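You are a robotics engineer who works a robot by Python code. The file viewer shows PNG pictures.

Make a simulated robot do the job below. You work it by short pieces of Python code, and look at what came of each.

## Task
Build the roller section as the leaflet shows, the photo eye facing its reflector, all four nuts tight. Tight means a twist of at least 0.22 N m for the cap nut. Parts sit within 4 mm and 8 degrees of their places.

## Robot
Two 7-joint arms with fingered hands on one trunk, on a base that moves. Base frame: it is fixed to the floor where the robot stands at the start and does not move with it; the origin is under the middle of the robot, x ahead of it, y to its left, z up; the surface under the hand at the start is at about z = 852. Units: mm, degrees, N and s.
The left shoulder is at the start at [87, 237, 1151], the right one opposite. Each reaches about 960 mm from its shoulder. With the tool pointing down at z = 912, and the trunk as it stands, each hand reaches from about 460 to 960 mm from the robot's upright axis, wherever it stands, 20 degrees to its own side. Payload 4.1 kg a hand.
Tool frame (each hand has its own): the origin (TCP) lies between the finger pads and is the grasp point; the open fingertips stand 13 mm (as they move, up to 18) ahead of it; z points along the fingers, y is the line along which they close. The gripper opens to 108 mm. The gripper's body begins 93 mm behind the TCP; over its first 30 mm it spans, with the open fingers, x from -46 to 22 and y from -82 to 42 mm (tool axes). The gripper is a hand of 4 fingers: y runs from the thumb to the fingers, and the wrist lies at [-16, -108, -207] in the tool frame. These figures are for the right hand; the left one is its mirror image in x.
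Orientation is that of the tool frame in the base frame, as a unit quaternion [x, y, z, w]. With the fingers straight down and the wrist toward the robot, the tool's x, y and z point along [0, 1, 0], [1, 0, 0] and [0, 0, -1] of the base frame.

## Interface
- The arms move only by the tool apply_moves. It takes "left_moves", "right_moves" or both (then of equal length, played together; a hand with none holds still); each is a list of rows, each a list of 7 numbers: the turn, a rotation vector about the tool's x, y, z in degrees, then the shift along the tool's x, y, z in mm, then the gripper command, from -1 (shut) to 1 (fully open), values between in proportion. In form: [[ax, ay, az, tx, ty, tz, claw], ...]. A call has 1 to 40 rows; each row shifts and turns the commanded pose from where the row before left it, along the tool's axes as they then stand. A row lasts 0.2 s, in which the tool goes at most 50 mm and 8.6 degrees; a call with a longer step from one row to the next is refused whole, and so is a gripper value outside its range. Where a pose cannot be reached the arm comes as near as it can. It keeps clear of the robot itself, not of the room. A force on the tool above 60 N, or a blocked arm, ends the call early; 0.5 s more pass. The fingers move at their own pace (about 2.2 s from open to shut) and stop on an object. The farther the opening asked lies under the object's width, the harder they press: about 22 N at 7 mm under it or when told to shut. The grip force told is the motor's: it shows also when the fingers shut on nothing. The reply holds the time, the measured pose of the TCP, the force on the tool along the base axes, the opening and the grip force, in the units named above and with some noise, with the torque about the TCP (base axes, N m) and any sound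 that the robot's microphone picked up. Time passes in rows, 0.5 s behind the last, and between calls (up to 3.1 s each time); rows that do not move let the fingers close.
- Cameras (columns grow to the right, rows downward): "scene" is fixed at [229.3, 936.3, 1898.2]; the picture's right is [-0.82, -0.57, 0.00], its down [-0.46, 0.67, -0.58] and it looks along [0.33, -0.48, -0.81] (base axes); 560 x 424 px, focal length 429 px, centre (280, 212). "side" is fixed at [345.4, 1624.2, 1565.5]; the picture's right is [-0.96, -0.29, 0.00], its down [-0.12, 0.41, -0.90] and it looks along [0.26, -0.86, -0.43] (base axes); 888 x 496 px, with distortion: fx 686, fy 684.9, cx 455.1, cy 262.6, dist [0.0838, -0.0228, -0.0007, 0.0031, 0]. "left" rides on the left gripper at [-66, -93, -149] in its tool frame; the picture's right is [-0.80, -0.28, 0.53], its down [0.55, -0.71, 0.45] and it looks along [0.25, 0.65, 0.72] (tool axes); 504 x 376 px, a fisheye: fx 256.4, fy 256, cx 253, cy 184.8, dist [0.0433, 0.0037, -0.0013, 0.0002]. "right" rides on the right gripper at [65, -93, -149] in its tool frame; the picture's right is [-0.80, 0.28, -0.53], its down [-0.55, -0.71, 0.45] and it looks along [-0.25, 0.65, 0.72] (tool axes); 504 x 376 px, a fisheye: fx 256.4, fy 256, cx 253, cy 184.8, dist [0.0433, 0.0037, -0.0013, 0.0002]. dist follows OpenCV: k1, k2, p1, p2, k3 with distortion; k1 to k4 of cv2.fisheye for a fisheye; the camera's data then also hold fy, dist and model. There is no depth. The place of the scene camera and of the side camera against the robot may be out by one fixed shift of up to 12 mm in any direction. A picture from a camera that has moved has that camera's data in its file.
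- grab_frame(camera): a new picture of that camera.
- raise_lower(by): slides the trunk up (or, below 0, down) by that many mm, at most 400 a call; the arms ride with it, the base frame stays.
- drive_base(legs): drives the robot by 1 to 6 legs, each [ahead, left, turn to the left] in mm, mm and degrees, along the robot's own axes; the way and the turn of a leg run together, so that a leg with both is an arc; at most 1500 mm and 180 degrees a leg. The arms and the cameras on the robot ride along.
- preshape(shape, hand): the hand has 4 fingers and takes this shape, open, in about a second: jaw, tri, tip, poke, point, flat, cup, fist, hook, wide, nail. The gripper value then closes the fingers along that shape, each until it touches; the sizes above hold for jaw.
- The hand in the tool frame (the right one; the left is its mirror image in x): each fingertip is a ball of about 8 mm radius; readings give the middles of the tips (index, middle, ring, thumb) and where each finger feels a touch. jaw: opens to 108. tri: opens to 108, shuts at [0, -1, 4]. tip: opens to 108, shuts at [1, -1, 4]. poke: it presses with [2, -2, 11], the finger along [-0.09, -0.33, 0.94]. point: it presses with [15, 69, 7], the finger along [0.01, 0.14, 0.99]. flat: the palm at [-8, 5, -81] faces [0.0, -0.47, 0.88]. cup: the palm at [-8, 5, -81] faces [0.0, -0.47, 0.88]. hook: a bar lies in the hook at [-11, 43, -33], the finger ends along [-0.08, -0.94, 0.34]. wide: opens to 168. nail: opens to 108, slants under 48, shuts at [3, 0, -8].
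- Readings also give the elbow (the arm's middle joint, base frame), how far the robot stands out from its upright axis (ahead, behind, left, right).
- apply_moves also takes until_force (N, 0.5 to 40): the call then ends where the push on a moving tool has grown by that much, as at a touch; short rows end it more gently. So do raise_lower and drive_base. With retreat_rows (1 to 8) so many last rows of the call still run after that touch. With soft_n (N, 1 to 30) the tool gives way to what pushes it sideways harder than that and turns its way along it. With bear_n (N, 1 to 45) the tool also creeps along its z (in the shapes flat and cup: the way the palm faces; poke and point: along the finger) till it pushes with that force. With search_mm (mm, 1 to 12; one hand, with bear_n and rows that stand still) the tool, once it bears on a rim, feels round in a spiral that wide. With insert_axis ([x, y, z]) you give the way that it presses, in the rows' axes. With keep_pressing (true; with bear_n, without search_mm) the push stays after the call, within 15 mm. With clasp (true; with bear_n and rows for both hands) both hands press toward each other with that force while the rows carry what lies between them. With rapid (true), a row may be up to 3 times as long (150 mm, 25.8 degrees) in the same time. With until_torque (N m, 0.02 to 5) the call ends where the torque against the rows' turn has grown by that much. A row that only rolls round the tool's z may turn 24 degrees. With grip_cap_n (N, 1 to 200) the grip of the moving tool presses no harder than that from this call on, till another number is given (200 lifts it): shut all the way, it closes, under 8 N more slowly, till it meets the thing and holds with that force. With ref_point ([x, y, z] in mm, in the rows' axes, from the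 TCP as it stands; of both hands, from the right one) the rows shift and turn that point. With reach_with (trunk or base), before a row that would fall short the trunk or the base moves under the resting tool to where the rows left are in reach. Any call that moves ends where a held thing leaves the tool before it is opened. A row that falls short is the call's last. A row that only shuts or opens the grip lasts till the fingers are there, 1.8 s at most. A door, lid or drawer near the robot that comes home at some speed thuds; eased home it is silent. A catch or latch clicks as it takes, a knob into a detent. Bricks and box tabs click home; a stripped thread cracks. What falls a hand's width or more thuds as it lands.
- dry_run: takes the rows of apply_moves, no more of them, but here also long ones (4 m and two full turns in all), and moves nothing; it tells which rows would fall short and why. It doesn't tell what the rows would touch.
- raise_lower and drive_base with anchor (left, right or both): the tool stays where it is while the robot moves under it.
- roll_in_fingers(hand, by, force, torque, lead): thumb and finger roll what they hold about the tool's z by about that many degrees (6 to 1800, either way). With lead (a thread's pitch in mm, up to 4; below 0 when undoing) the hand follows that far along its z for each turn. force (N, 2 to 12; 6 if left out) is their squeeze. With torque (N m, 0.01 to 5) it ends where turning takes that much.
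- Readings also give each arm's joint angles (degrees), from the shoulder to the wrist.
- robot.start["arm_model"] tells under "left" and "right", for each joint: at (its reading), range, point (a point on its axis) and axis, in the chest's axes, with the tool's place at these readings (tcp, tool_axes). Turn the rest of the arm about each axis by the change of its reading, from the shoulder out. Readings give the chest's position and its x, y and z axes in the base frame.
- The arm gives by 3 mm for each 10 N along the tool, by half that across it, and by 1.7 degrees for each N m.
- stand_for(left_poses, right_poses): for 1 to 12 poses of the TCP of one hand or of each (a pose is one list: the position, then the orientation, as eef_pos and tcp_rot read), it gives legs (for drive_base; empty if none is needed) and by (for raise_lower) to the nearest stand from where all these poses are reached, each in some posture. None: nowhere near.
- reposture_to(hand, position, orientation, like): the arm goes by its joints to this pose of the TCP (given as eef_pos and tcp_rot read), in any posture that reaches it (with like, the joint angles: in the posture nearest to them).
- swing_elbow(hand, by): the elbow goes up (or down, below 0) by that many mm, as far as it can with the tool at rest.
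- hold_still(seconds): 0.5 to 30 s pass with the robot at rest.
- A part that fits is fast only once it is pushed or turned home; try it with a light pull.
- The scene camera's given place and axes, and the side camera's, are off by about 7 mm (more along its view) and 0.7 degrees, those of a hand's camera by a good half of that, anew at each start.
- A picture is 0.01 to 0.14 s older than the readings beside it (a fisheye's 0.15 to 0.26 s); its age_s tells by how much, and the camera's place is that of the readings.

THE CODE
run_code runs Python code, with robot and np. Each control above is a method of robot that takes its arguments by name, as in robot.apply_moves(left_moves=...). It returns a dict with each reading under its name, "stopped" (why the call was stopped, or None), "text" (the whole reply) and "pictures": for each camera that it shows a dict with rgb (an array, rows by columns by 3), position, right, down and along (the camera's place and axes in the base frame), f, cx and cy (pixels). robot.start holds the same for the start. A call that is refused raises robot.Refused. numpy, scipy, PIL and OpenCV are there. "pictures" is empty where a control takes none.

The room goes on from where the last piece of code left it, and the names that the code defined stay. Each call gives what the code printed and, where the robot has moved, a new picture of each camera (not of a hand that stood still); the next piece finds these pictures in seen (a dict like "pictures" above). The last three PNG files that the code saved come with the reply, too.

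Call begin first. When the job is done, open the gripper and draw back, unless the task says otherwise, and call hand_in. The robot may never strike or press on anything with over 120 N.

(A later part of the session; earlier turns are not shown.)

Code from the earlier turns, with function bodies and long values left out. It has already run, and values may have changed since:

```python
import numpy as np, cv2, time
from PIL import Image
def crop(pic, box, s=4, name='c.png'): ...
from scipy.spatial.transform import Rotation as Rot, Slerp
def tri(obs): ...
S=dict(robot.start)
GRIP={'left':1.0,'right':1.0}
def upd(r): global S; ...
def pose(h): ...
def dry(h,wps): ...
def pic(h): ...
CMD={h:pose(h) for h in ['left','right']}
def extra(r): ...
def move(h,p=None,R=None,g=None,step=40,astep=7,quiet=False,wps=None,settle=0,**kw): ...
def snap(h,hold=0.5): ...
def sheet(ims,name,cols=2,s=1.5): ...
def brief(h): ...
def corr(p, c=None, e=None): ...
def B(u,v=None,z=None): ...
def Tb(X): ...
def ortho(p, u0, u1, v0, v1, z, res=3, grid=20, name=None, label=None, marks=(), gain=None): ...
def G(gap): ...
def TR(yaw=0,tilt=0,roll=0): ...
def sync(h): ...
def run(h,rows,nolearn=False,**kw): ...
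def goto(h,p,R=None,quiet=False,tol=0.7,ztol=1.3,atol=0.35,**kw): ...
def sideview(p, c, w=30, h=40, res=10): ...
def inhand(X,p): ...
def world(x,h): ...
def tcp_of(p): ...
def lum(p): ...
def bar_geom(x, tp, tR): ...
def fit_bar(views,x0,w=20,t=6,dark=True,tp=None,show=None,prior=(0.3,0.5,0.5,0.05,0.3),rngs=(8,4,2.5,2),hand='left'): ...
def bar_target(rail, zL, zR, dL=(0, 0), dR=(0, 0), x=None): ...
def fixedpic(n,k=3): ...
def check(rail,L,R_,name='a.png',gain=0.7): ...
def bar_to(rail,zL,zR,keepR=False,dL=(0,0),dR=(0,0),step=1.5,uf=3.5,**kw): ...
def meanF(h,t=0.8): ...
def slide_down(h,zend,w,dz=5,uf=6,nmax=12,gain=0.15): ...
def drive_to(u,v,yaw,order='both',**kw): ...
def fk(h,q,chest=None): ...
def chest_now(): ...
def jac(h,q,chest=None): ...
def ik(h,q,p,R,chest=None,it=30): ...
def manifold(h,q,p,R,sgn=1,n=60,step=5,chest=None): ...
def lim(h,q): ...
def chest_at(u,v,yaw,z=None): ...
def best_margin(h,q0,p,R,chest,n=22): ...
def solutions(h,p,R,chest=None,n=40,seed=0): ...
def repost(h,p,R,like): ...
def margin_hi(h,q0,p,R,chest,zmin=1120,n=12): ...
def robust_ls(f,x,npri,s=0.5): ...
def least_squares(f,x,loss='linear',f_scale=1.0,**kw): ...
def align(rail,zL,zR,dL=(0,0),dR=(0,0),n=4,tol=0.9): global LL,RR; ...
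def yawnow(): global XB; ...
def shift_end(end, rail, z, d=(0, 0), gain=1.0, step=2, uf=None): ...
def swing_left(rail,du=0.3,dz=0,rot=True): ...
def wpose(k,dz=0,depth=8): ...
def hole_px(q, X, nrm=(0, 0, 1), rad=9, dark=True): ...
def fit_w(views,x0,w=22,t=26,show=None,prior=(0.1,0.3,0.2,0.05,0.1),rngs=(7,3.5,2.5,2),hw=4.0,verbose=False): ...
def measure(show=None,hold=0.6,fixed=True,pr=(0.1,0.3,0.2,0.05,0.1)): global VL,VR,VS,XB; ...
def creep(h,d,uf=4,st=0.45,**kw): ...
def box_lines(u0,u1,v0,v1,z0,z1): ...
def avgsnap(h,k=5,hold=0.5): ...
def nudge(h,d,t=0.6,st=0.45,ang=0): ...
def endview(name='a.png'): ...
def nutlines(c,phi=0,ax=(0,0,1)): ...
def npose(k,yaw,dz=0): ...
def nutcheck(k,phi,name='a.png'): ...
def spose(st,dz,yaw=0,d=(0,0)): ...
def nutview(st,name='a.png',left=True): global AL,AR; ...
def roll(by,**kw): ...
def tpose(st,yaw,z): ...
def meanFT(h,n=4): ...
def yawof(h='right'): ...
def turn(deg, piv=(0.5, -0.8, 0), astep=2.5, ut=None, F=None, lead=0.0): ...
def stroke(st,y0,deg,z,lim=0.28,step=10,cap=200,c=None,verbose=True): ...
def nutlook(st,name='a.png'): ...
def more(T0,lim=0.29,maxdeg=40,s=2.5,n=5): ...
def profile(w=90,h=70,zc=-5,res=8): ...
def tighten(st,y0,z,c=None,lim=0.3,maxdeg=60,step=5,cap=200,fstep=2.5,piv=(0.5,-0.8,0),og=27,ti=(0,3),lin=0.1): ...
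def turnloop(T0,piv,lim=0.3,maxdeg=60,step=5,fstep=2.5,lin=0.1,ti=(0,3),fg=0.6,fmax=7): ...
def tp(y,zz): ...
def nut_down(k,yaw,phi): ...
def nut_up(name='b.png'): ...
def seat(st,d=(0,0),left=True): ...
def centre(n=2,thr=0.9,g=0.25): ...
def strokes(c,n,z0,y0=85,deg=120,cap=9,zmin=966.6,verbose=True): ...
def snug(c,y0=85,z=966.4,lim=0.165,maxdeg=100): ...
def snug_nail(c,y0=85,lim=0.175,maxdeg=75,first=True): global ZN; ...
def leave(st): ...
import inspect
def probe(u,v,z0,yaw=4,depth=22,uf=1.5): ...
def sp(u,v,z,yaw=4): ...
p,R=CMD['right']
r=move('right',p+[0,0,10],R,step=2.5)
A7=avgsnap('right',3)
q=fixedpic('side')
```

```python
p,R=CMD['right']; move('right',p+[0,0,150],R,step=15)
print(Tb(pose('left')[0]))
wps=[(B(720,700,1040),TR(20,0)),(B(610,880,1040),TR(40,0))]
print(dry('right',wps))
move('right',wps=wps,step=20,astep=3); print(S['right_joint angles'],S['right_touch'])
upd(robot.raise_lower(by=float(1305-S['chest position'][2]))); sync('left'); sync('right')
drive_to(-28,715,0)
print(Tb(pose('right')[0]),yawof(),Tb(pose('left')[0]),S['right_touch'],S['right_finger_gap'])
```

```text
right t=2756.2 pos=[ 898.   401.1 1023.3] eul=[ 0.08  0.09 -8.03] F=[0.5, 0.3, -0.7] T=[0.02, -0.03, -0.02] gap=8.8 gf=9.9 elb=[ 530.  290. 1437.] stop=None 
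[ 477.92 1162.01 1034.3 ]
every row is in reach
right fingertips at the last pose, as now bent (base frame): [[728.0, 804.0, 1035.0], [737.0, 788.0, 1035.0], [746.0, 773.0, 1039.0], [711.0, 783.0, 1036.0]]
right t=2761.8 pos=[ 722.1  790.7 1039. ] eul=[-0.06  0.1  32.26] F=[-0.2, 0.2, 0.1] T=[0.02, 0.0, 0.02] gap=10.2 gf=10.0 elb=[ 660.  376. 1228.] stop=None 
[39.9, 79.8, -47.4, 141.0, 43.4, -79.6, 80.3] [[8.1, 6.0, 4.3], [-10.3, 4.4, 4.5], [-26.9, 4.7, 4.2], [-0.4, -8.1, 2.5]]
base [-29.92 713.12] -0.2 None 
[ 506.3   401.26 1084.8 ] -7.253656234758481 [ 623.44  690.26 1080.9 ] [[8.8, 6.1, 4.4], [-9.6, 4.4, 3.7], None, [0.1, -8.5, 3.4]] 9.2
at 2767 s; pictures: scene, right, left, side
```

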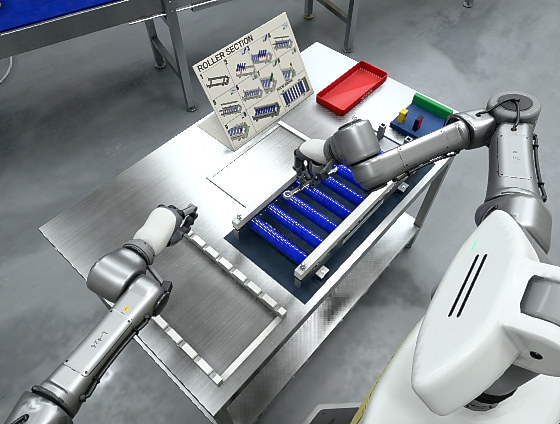

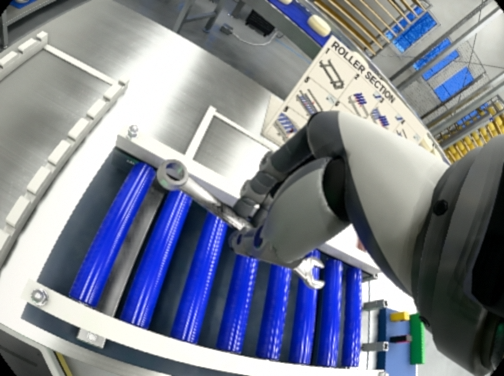

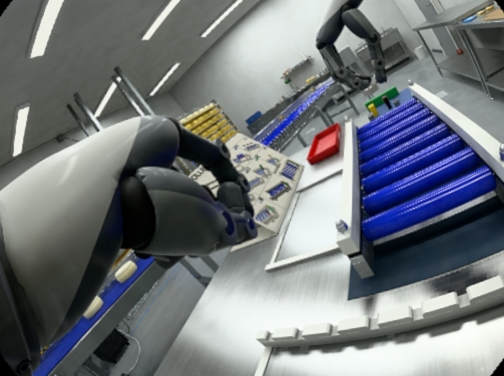

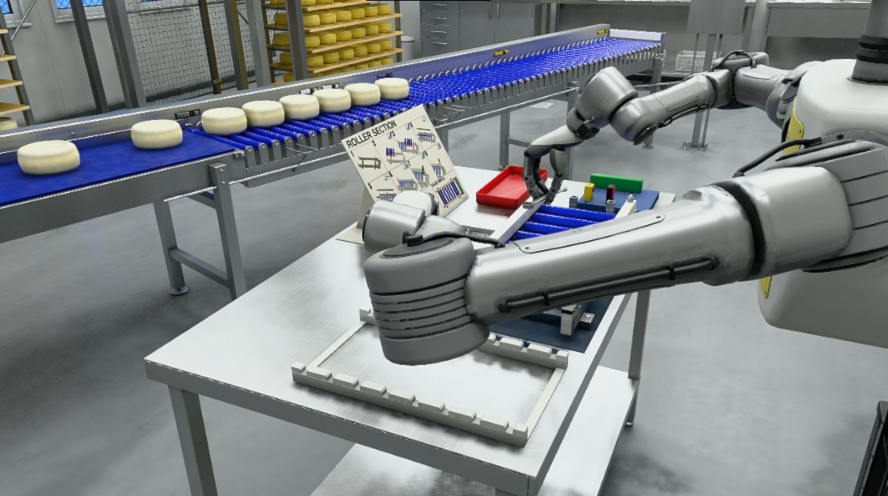

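```python
move('left',B(731,694,1015),TR(-70,-35),step=25)
RC=np.array([68.,3.,7.])
def rp(u,v,z,yaw,Rc=None):
    R=TR(yaw,0)*(Rc if Rc is not None else RCOR); return B(u,v,z)-R.apply(RC),R
RCOR=Rot.identity()
V=[]
for yw in (0,40,80):
    p,R=rp(628,534,1010,yw)
    t=dry('right',[(p,R)]); 
    if not t.startswith('every'): print(t); break
    move('right',p,R,step=20,astep=5); upd(robot.hold_still(seconds=0.6))
    V.append((avgsnap('right',3),avgsnap('left',3,0),pose('right')))
    print(S['right_joint angles'],S['right_touch'])
ims=[]
for ar,al,(p,R) in V:
    c=p+R.apply(RC); ims.append(sideview(corr(al),c,120,25,10))
sheet(ims,'a.png',1,1)
ar,al,(p,R)=V[-1]
```

```text
left t=2768.4 pos=[ 817.9  590.6 1016. ] eul=[ -0.25 -35.32 -77.88] F=[0.6, -0.1, 1.0] T=[0.03, 0.02, 0.0] gap=0.1 gf=0.1 elb=[ 565.  988. 1307.] stop=None 
right t=2770.7 pos=[ 680.8  377.4 1015.4] eul=[-0.01  0.16 -7.87] F=[0.3, 0.0, 0.2] T=[0.0, -0.02, 0.03] gap=10.1 gf=10.2 elb=[ 311.  152. 1201.] stop=None 
[47.3, 59.3, -55.8, 117.5, 37.4, -74.3, 68.2] [[9.5, 6.2, 3.9], [-9.5, 6.2, 3.3], None, [0.2, -7.1, 3.1]]
right t=2774.1 pos=[ 728.7  387.  1017. ] eul=[ 0.04  0.16 32.1 ] F=[-0.2, 0.5, -1.4] T=[-0.02, 0.01, -0.01] gap=8.2 gf=9.9 elb=[ 336.  158. 1241.] stop=None 
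[55.9, 60.5, -59.1, 103.0, 69.1, -51.2, 15.2] [[8.1, 7.0, 3.9], None, None, [2.4, -4.7, 3.1]]
right t=2777.6 pos=[ 756.9  421.  1017.5] eul=[ 0.13 -0.1  72.28] F=[-1.2, 0.6, -0.9] T=[0.01, 0.02, -0.04] gap=2.2 gf=9.7 elb=[ 406.  216. 1244.] stop=None 
[64.0, 48.6, -55.3, 79.0, 102.3, -65.8, -45.3] [[9.0, 6.7, 5.1], None, None, [2.9, -6.4, 4.2]]
at 2779 s; pictures: scene, right, left, side, a.png
```

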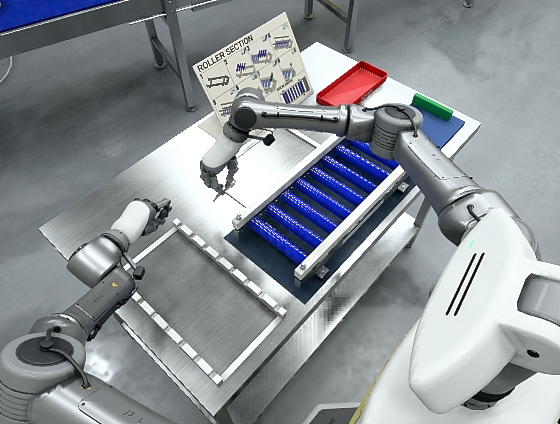

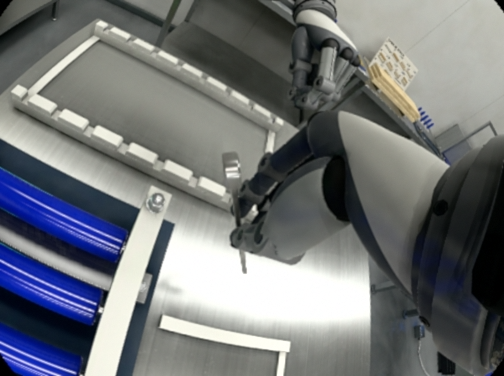

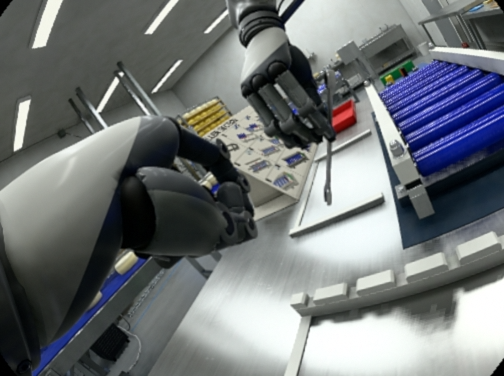

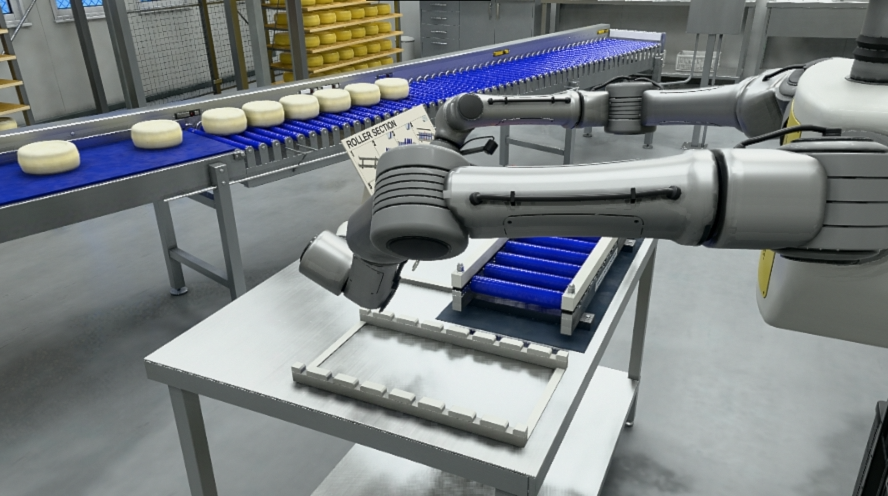

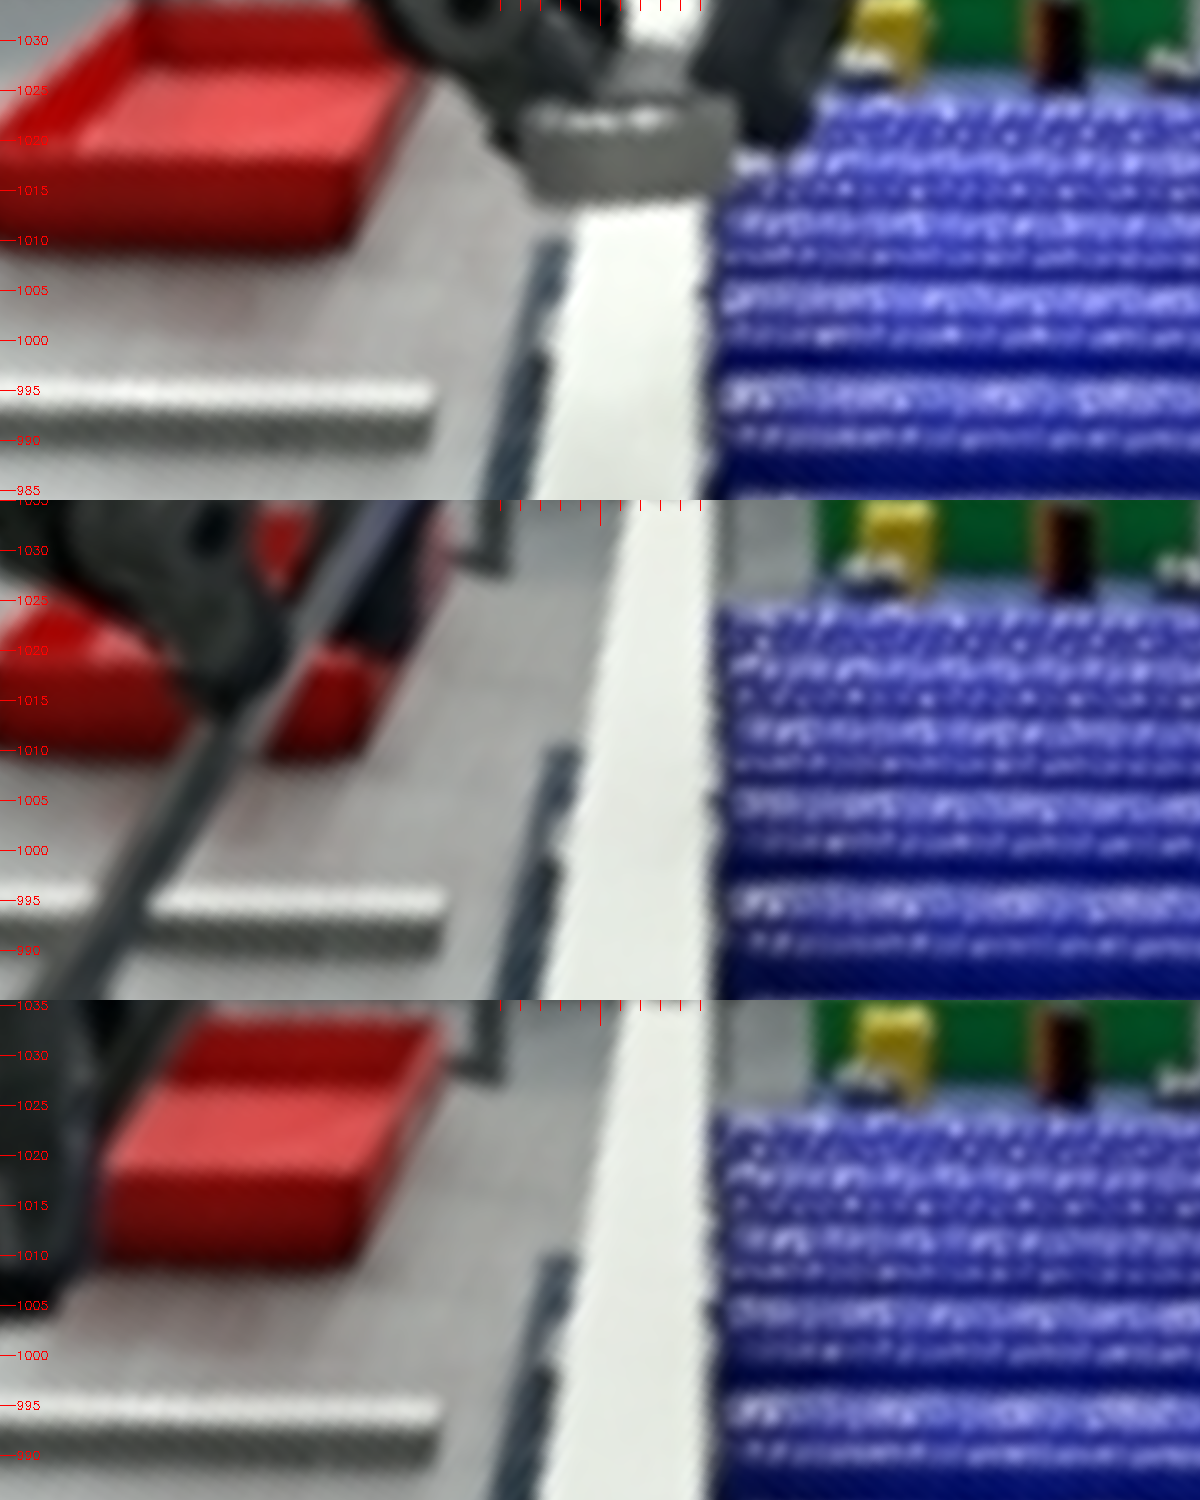

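```python
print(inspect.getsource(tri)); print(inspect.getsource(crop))
qr=seen['right']; ql=seen['left']
print(type(qr),qr.keys())
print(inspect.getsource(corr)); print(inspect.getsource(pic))
a=np.array(Image.fromarray(np.asarray(qr['rgb']).astype(np.uint8)).crop((190,135,310,295)).resize((720,960),Image.LANCZOS))
b=np.array(Image.fromarray(np.asarray(ql['rgb']).astype(np.uint8)).crop((270,55,390,215)).resize((720,960),Image.LANCZOS))
Image.fromarray(np.hstack([a,b])).save('a.png')
```

```text
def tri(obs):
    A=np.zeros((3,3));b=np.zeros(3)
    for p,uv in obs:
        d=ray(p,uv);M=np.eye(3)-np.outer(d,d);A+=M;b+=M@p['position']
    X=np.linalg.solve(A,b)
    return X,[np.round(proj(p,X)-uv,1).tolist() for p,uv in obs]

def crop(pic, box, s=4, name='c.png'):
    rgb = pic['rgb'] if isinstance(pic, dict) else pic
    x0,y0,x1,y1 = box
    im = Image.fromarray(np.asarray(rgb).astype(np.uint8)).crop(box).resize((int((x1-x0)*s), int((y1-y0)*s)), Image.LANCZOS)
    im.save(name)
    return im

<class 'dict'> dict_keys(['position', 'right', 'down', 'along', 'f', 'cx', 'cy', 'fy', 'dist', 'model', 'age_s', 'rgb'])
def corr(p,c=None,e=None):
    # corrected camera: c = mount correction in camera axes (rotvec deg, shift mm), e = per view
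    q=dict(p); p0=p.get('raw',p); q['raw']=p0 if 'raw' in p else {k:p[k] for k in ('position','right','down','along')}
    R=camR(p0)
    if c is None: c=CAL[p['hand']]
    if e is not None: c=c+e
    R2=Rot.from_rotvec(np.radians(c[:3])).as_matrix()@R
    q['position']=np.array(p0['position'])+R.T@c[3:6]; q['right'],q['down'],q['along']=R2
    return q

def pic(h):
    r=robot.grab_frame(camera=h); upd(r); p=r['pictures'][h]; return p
at 2779 s; pictures: a.png
```

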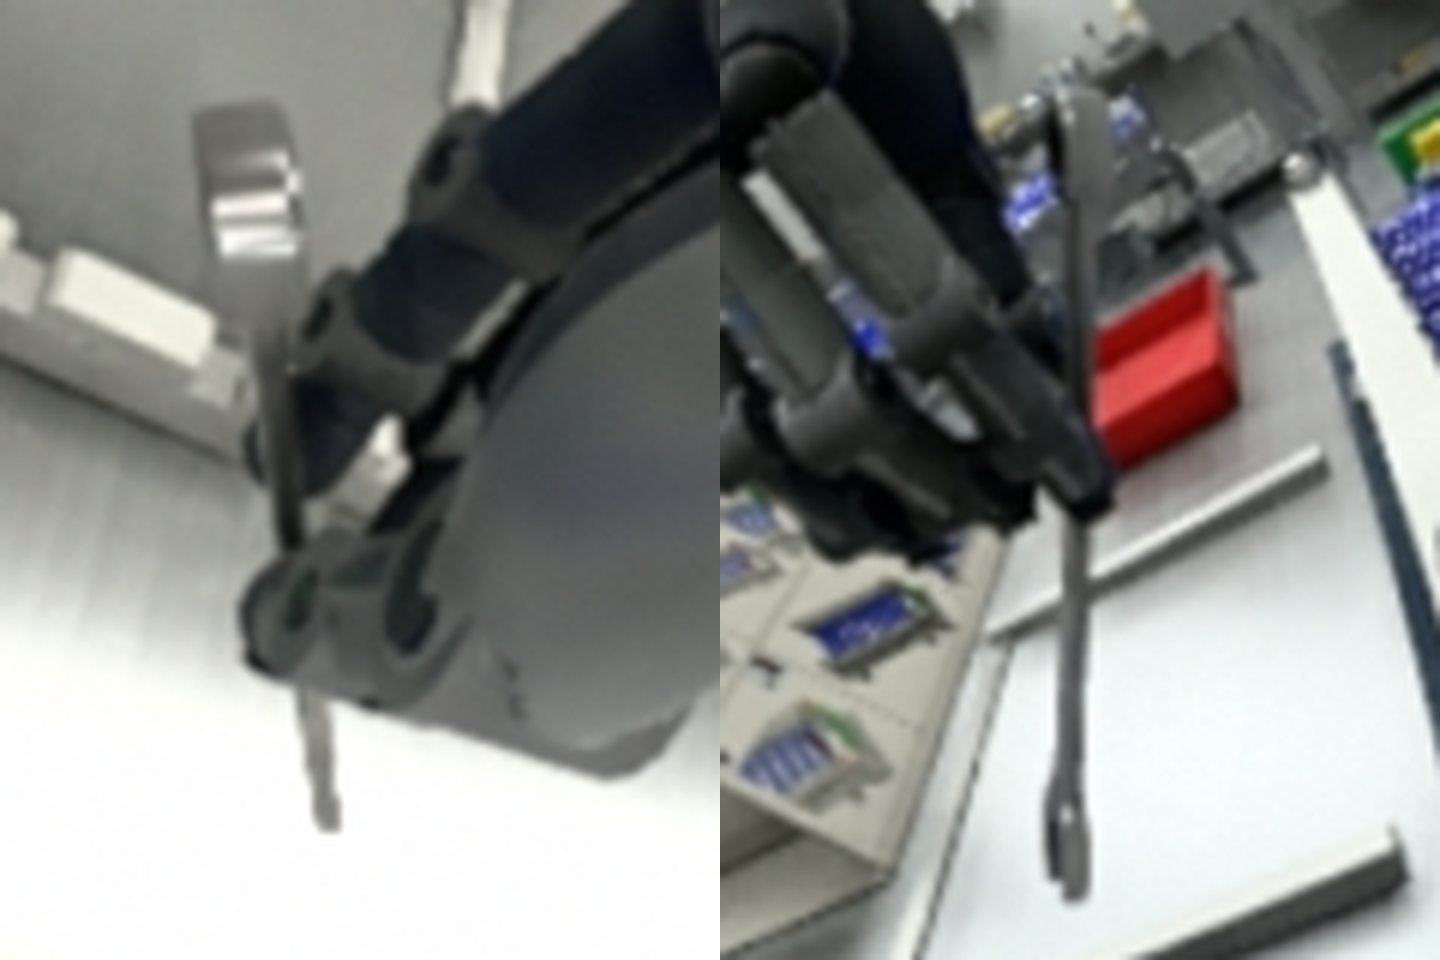

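```python
qr=corr(dict(seen['right'],hand='right')); ql=corr(dict(seen['left'],hand='left'))
fr=lambda x,y:np.array([190+x/6-.5,135+y/6-.5]); fl=lambda x,y:np.array([270+(x-720)/6-.5,55+y/6-.5])
Xr,e=tri([(qr,fr(250,195)),(ql,fl(1080,140))]); print('ring',Tb(Xr),e)
Xo,e=tri([(qr,fr(328,828)),(ql,fl(1072,895))]); print('open tip',Tb(Xo),e)
p,R=pose('right'); print(Tb(p),R.inv().apply(Xr-p),R.inv().apply(Xo-p),np.linalg.norm(Xr-Xo),S['right_fingertips'])
```

```text
ring [ 653.13  521.28 1063.65] [[0.1, 0.0], [0.1, -0.0]]
open tip [747.   512.46 921.37] [[-1.3, -0.1], [-1.0, 0.0]]
[ 695.09  519.31 1017.6 ] [ 41.64  -5.46 -46.06] [-52.29   2.47  96.24] 170.68543243277549 [[10.4, 11.6, 5.5], [-9.8, 3.5, 2.3], [-27.6, 9.1, -1.0], [1.0, -11.4, 3.0]]
at 2779 s; pictures: none, as the robot has not moved
```

```python
p,R=CMD['right']
r=move('right',p+B(45,0,-42),R,step=10)
r=creep('right',[0,0,-32],uf=1.5,st=2.0)
print(meanF('right',0.5),S['right_touch'],S['right_fingertips'],S['right_finger_gap'])
```

```text
right t=2779.8 pos=[ 767.8  420.9 1007.6] eul=[-0.13  0.1  72.28] F=[-0.1, -0.2, 0.0] T=[0.0, -0.04, 0.0] gap=0.2 gf=9.5 elb=[ 411.  227. 1235.] stop=stopped in row 4 (right hand): the held thing left the tool; the commanded pose is now the measured one stopped in row 4 (right hand): the held thing left the tool; the commanded pose is now the measured one
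 creep [704.69 519.2  975.6 ] None [-0.7, 0.7, -0.7]
[-0.63 -0.2   0.06] [[9.0, 6.7, 5.1], None, None, [2.9, -6.4, 4.2]] [[10.5, 5.1, 5.0], [-8.8, 3.0, 4.5], [-28.4, 4.4, 0.0], [2.7, -4.1, 3.2]] 0.2
at 2785 s; pictures: scene, right, side
```

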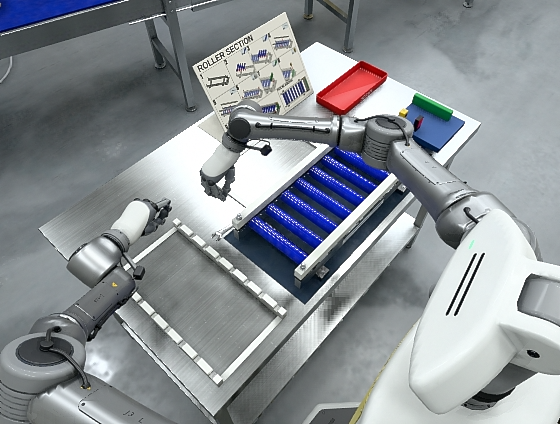

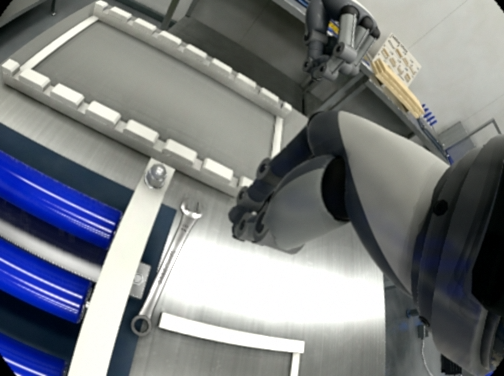

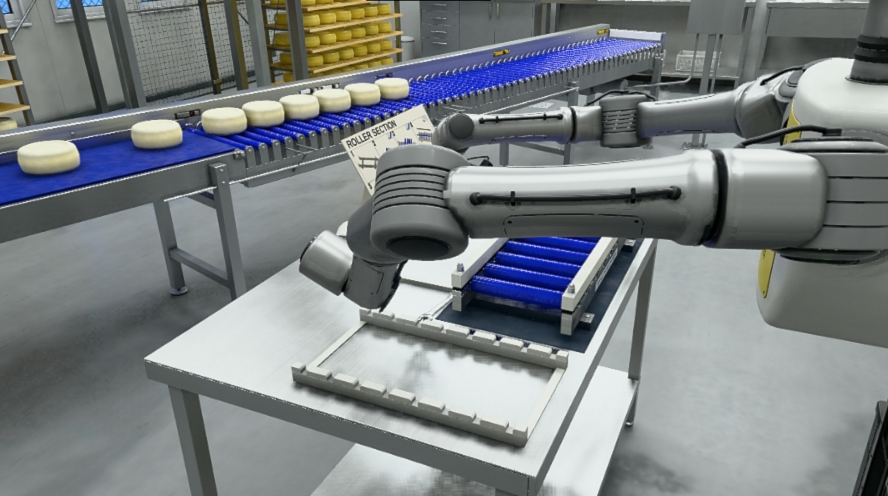

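```python
print(r['text'][:600])
sync('right')
p,R=CMD['right']; move('right',p+[0,0,30],R,g=G(30),step=10)
move('right',B(790,520,1000),TR(70,0),step=15)
A1=avgsnap('right',3)
move('right',B(790,600,990),TR(70,0),step=15)
A2=avgsnap('right',3); AL=avgsnap('left',3,0)
print(Tb(corr(A1)['position']),Tb(corr(A2)['position']))
sheet([ortho(corr(A1),620,760,390,650,857,5,10),ortho(corr(A2),620,760,390,650,857,5,10)],'a.png',1,1)
```

```text
time: 2784.3
left_eef_pos: [817.8, 589.9, 1016.1]
left_tcp_rot: [0.947, 0.103, 0.031, 0.302]
left_wrist_force: [-0.3, -0.2, -0.2]
left_ft_torque: [-0.04, -0.01, 0.0]
left_finger_gap: 0.1
left_grip_force: 0.0
left_shape: fist
left_fingertips: [[-8.8, 14.6, -12.7], [9.5, -6.4, -61.4], [27.2, -11.0, -68.3], [-8.8, 21.0, -26.5]]
left_joint angles: [84.3, 36.8, -115.5, 75.6, 62.1, 29.7, 31.4]
left_elbow: [566.3, 992.9, 1307.5]
right_eef_pos: [767.9, 420.1, 975.6]
right_tcp_rot: [0.154, 0.988, -0.001, 0.0]
right_wrist_force: [-0.7, 0.7, -0.7]
right_ft_torque: [0.0, 0.05, -0.02]
right_finger_gap: 0.2
right t=2787.0 pos=[ 766.9  421.7 1006.5] eul=[-0.02  0.11 72.28] F=[0.3, 0.6, 0.0] T=[-0.02, -0.02, 0.02] gap=28.2 gf=0.0 elb=[ 411.  228. 1234.] stop=None 
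right t=2789.4 pos=[852.6 408.5 997.1] eul=[ 0.06  0.25 62.34] F=[-0.6, 0.3, -0.9] T=[-0.02, 0.03, 0.04] gap=28.3 gf=0.0 elb=[ 468.  315. 1249.] stop=None 
right t=2792.1 pos=[862.6 490.9 989.7] eul=[ 0.14 -0.08 62.34] F=[0.0, 1.7, -0.4] T=[-0.02, 0.01, 0.0] gap=28.3 gf=0.1 elb=[ 482.  352. 1243.] stop=None 
[ 696.42  445.2  1153.32] [ 696.2   524.96 1144.57]
at 2793 s; pictures: scene, right, side, a.png
```

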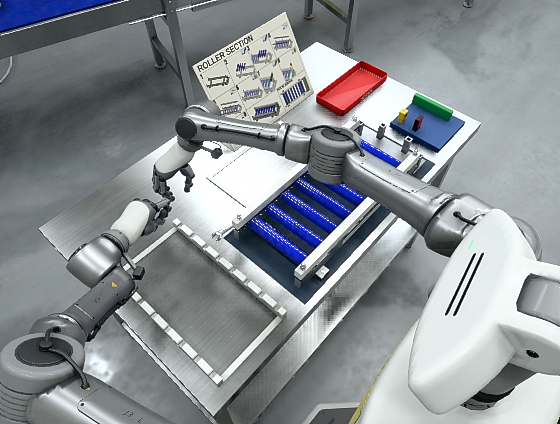

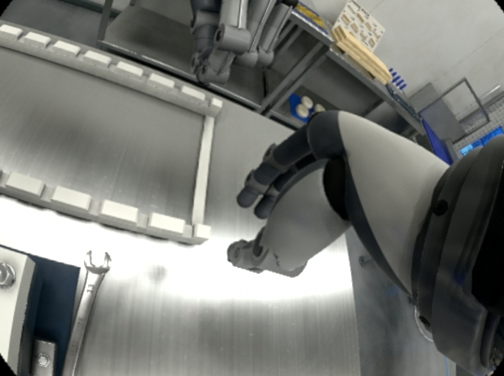

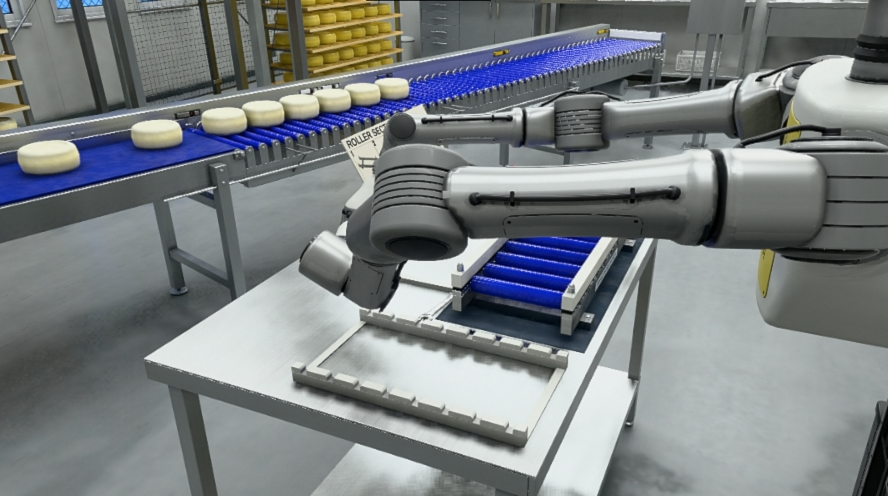

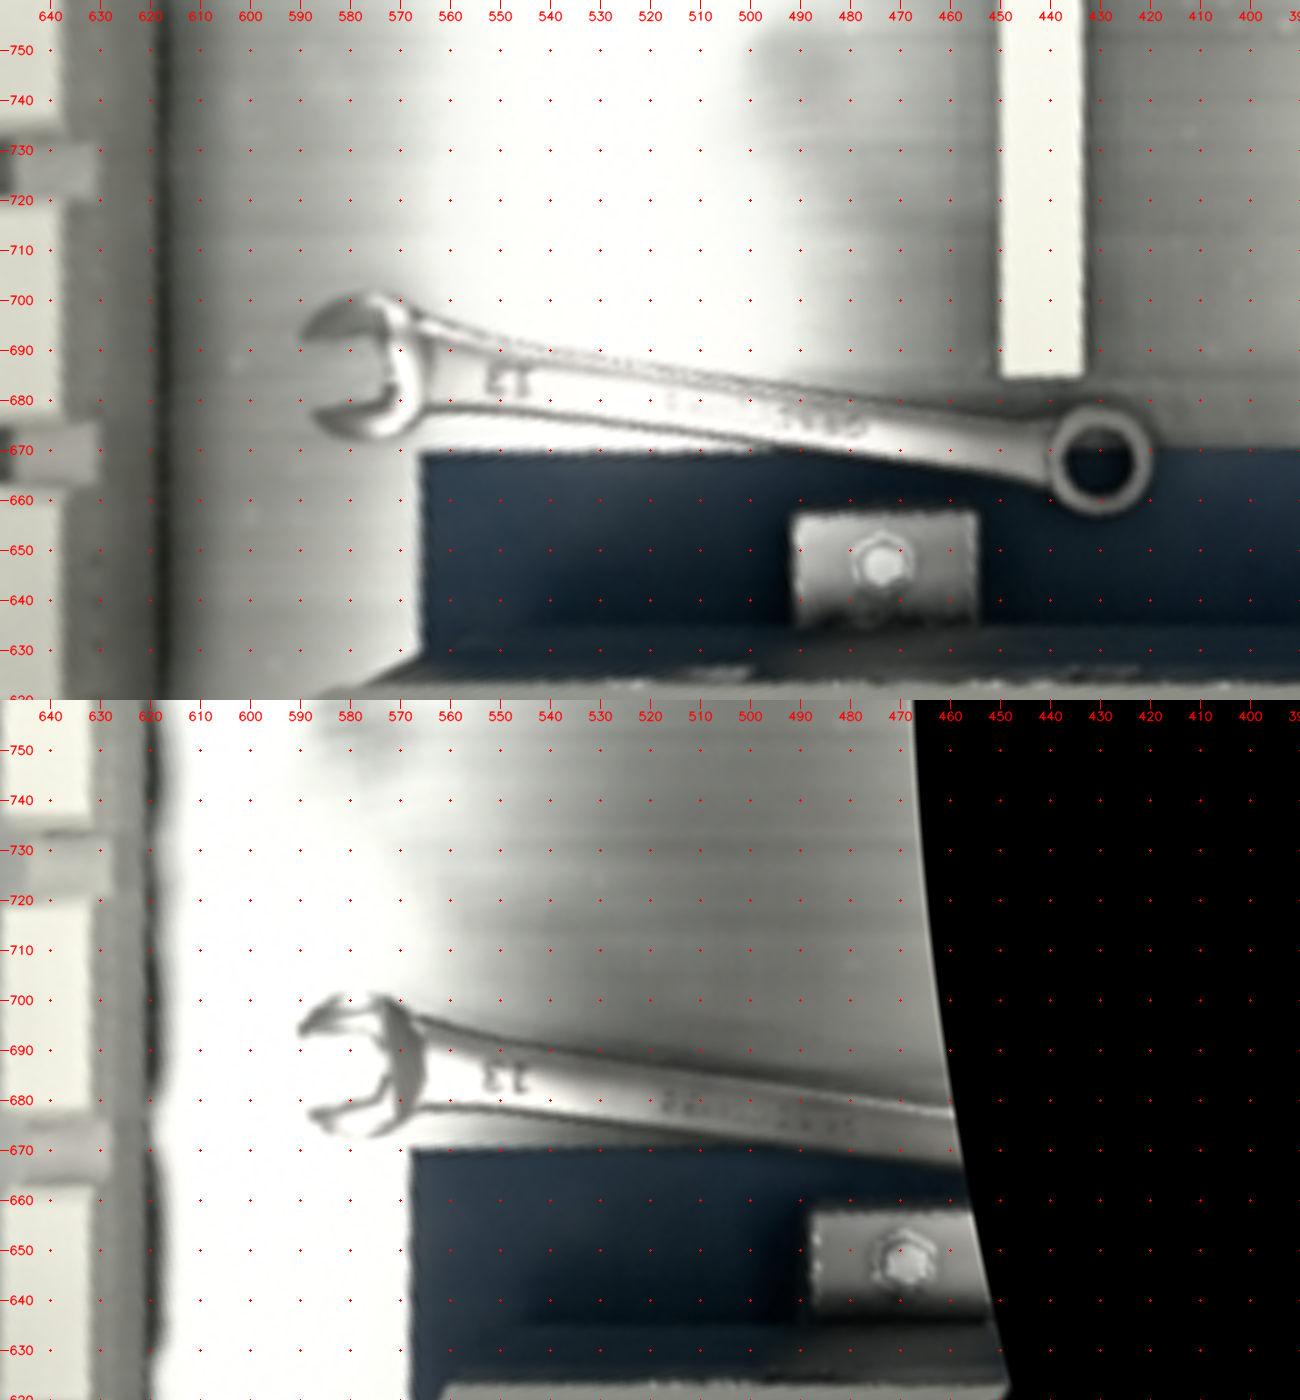

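```python
move('right',B(720,500,1070),TR(45,0),step=25,astep=5)
move('left',B(600,900,1100),TR(-35,-20),step=25,astep=5)
upd(robot.preshape(shape='poke',hand='right')); GRIP['right']=1
drive_to(18,690,45)
upd(robot.raise_lower(by=float(1260-S['chest position'][2]))); sync('left'); sync('right')
print(Tb(pose('right')[0]),yawof(),Tb(pose('left')[0]),S['right_joint angles'])
print(dry('right',[(B(700,600,1020),TR(95,0)),(B(686,578,862),TR(95,0)),(B(760,592,862),TR(95,0)),(B(880,590,862),TR(80,0)),(B(885,480,862),TR(60,0))]))
for t,y in (((686,578,862),95),((880,590,862),80),((885,480,862),60),((810,560,852),110),((810,500,852),70)):
    print(t,y,margin_hi('right',S['right_joint angles'],B(*t),TR(y,0),chest_now(),zmin=1100))
```

```text
right t=2794.8 pos=[ 779.6  399.4 1070.5] eul=[ 0.1  -0.21 37.28] F=[0.1, -0.3, -0.5] T=[-0.01, 0.0, 0.05] gap=28.3 gf=0.1 elb=[ 380.  183. 1279.] stop=None 
left t=2797.7 pos=[ 714.5  812.3 1099.4] eul=[ -0.39 -20.08 -42.63] F=[-0.1, -0.6, -0.6] T=[0.0, 0.01, 0.02] gap=0.1 gf=0.1 elb=[ 416. 1230. 1226.] stop=None 
base [ 17.58 691.69] 45.2 None 
[ 697.91 1072.38 1025.2 ] 90.13278932773976 [ 329.94 1269.05 1052.5 ] [66.5, 56.1, -61.4, 91.3, 81.9, -53.3, 2.7]
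every row is in reach
right fingertips at the last pose, as now bent (base frame): [[941.0, 359.0, 859.0], [948.0, 348.0, 913.0], [959.0, 334.0, 922.0], [936.0, 359.0, 906.0]]
(686, 578, 862) 95 (37, [-19, 93, -13, 107, 124, -35, -65], [502, 295, 1275])
(880, 590, 862) 80 (55, [16, 73, -19, 66, 109, -59, -60], [559, 387, 1160])
(885, 480, 862) 60 (62, [-2, 74, -1, 68, 102, -53, -47], [515, 330, 1154])
(810, 560, 852) 110 (42, [14, 77, -22, 68, 120, -73, -89], [554, 371, 1177])
(810, 500, 852) 70 (51, [-15, 79, -1, 84, 110, -46, -50], [487, 290, 1188])
at 2804 s; pictures: scene, right, left, side
```

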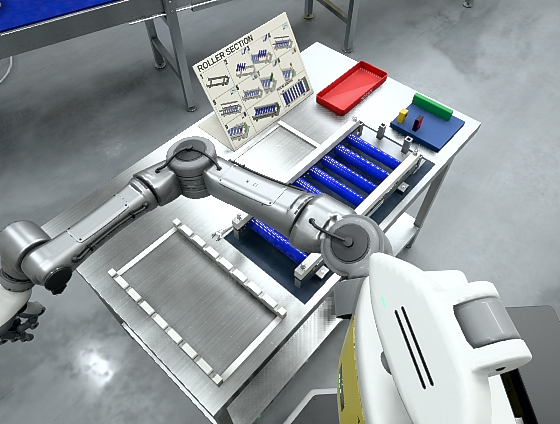

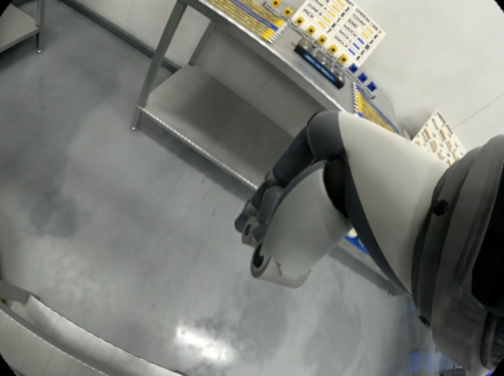

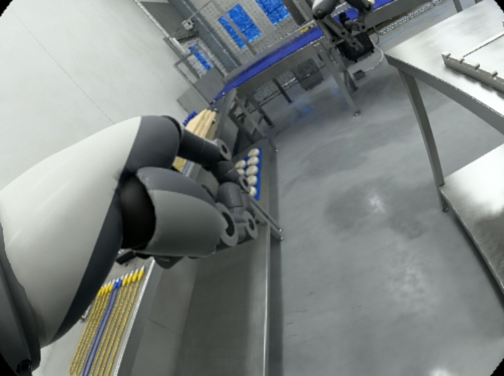

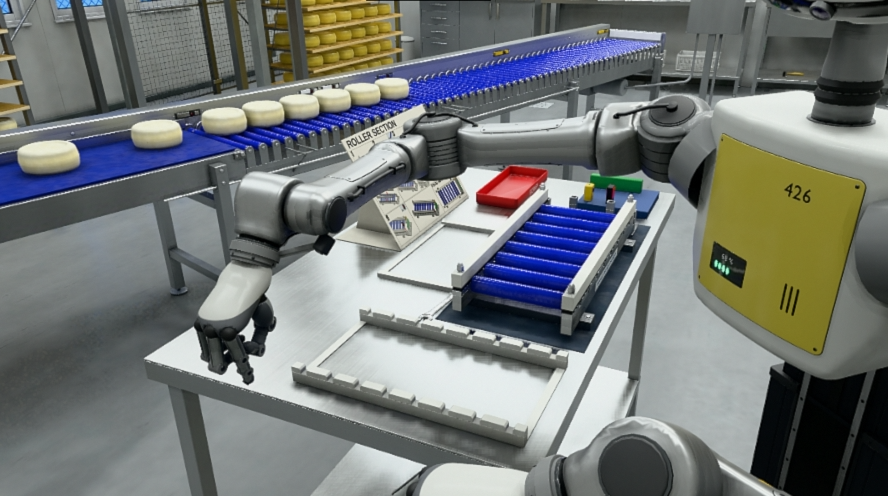

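```python
upd(robot.hold_still(seconds=0.5)); tipb=np.array(S['right_fingertips'][0]); print(tipb)
tipb=np.array([1.8,-0.1,3.1])
def pk(u,v,z,yaw): R=TR(yaw,0); return B(u,v,z)-R.apply([tipb[0],tipb[1],0]),R
move('right',*pk(700,600,1020,95),step=30,astep=5); print(S['right_joint angles'],Tb(S['right_elbow']))
move('right',*pk(686,580,900,95),step=10,until_force=4)
goto('right',*pk(686,580,880,95),step=5); print(S['right_joint angles'],Tb(S['right_elbow']))
A1=avgsnap('right',3)
ortho(corr(A1),650,720,530,620,857,10,10,name='a.png',marks=[(686,580,7)]);
```

```text
[1.8 1.1 3.1]
right t=2808.5 pos=[ 776.1  502.  1018.1] eul=[ 0.01 -0.34 87.25] F=[1.0, 0.0, -0.2] T=[-0.02, -0.03, -0.01] gap=0.1 gf=0.0 elb=[ 532.  260. 1417.] stop=None 
[30.9, 116.3, -55.8, 111.0, 148.6, -39.8, -71.1] [ 491.87  328.87 1416.6 ]
right t=2813.9 pos=[760.4 481.1 899. ] eul=[-0.12  0.23 87.36] F=[0.4, -0.2, 0.1] T=[0.0, 0.02, 0.02] gap=0.1 gf=0.1 elb=[ 562.  261. 1358.] stop=None 
goto right True T [687.84 580.39 880.8 ] err [-0.07 -0.13 -0.8 ] [ 0.23  0.11 -0.06] elb [ 568.  265. 1343.] gap 0.1 tries 1
[23.4, 104.8, -62.4, 106.8, 147.7, -28.7, -82.3] [ 527.58  338.64 1343.2 ]
at 2817 s; pictures: scene, right, side, a.png
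```

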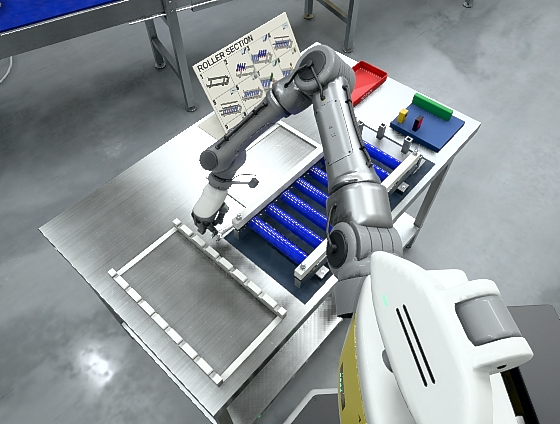

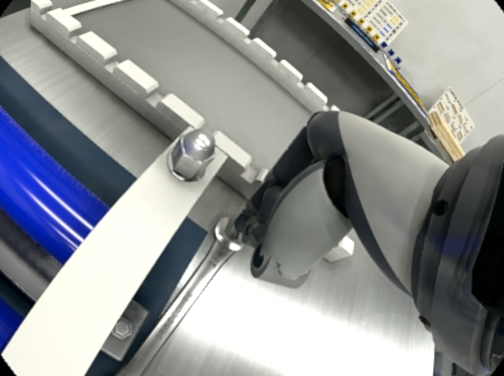

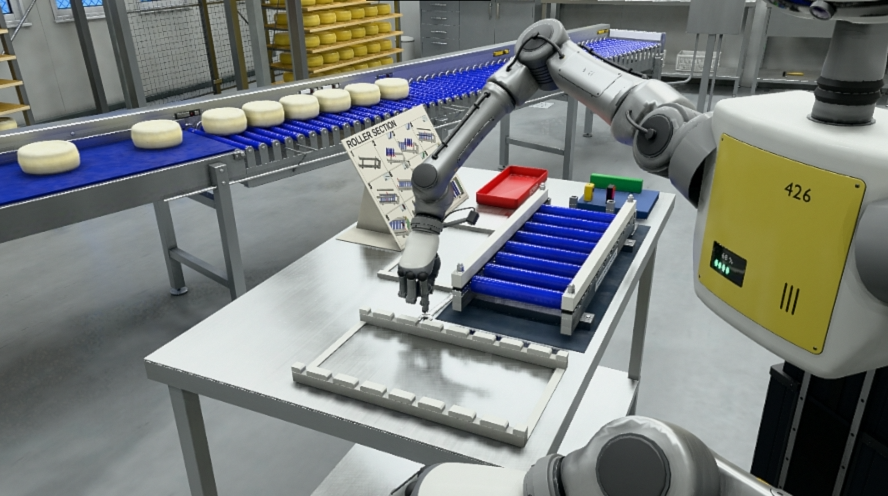

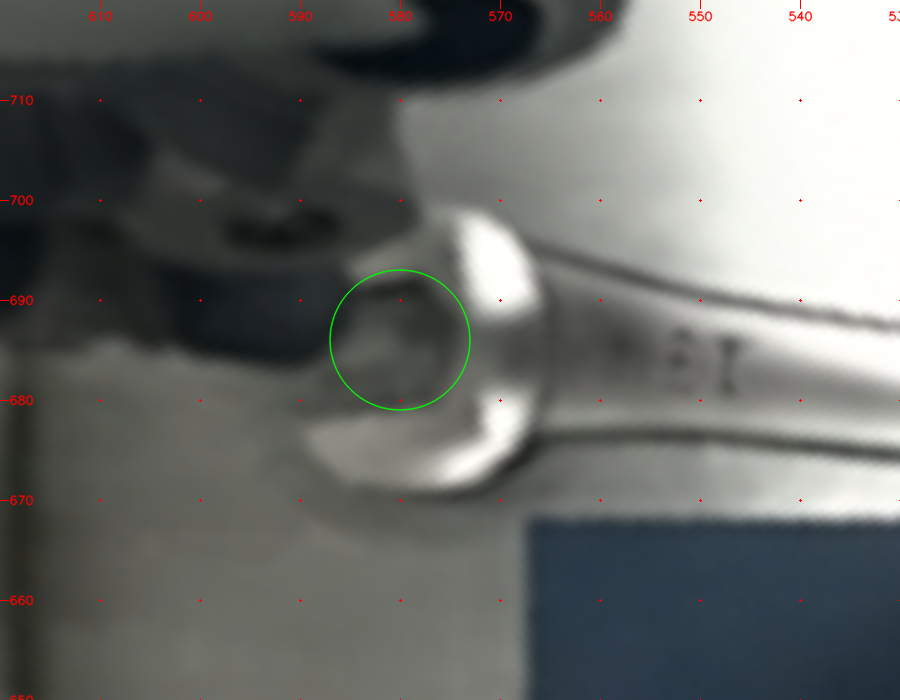

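```python
goto('right',*pk(685.3,579,872,95),step=3)
r=creep('right',[0,0,-11],uf=2.5,st=0.5); F=meanF('right',0.5); print(Tb(F),S['right_touch'][0],S['right_fingertips'][0])
zp=CMD['right'][0][2]; print(zp)
A1=snap('right',0)
ortho(corr(A1),650,720,530,620,857,10,10,name='a.png');
```

```text
goto right True T [687.08 579.28 872.3 ] err [ 0.   -0.03 -0.3 ] [ 0.23  0.11 -0.06] elb [ 572.  263. 1337.] gap 0.1 tries 0
 creep [688.49 580.08 863.3 ] None [0.0, 1.0, 1.6]
[0.58 0.25 1.49] [5.1, -0.8, 6.8] [1.6, 0.7, 3.1]
861.05
at 2824 s; pictures: scene, right, side, a.png
```

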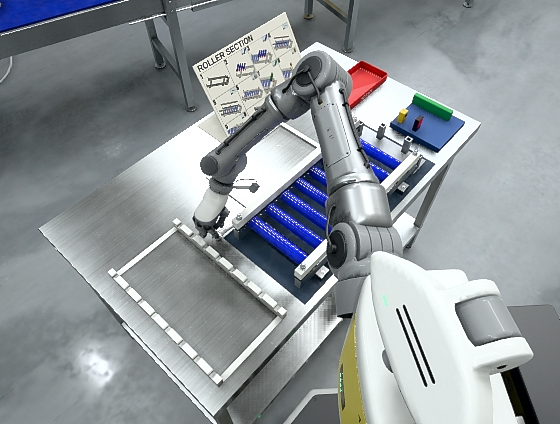

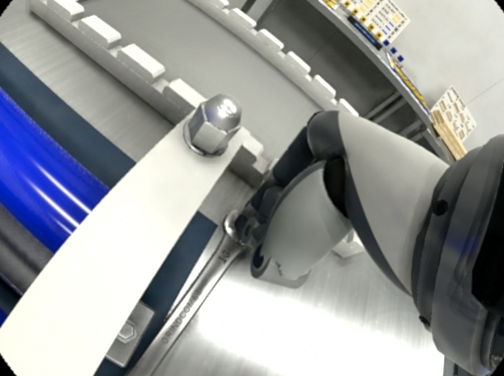

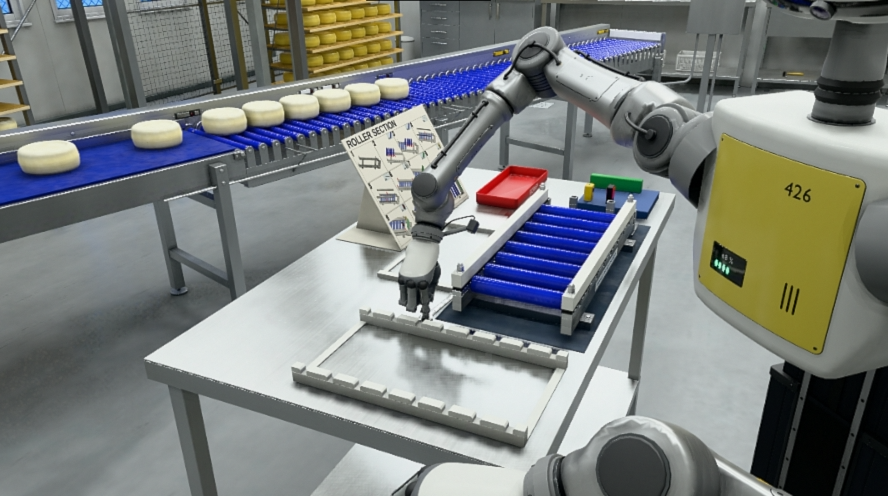

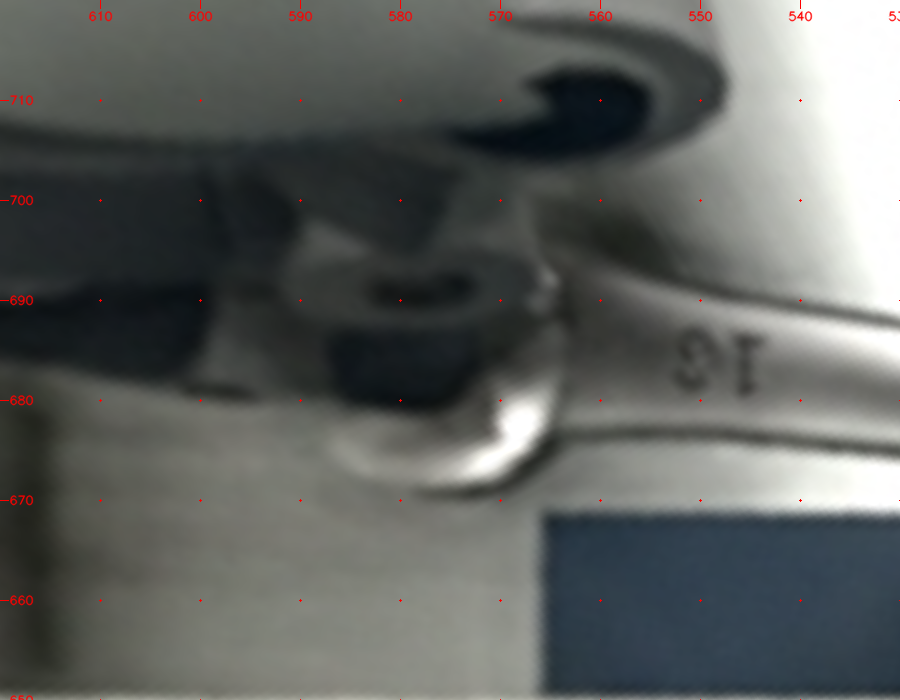

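```python
p,R=CMD['right']
wps=[(p+B(22,-3,0),R),(p+B(44,-8,0),R),(p+B(58,4,0),R),(p+B(74,12,0),R)]
r=move('right',wps=wps,step=4,bear_n=2.5); sync('right')
print(Tb(meanF('right',0.5)),S['right_touch'][0],Tb(pose('right')[0]))
A1=snap('right',0)
ortho(corr(A1),640,800,410,630,857,6,10,name='a.png');
```

```text
right t=2828.6 pos=[834.4 484.5 863.3] eul=[ 0.11  0.12 87.36] F=[-0.5, -0.8, 3.0] T=[0.03, 0.05, 0.03] gap=0.1 gf=0.0 elb=[ 596.  280. 1290.] stop=None 
[-0.98 -0.68  3.18] [4.9, 7.8, 12.7] [761.96 591.93 863.3 ]
at 2829 s; pictures: scene, right, side, a.png
```

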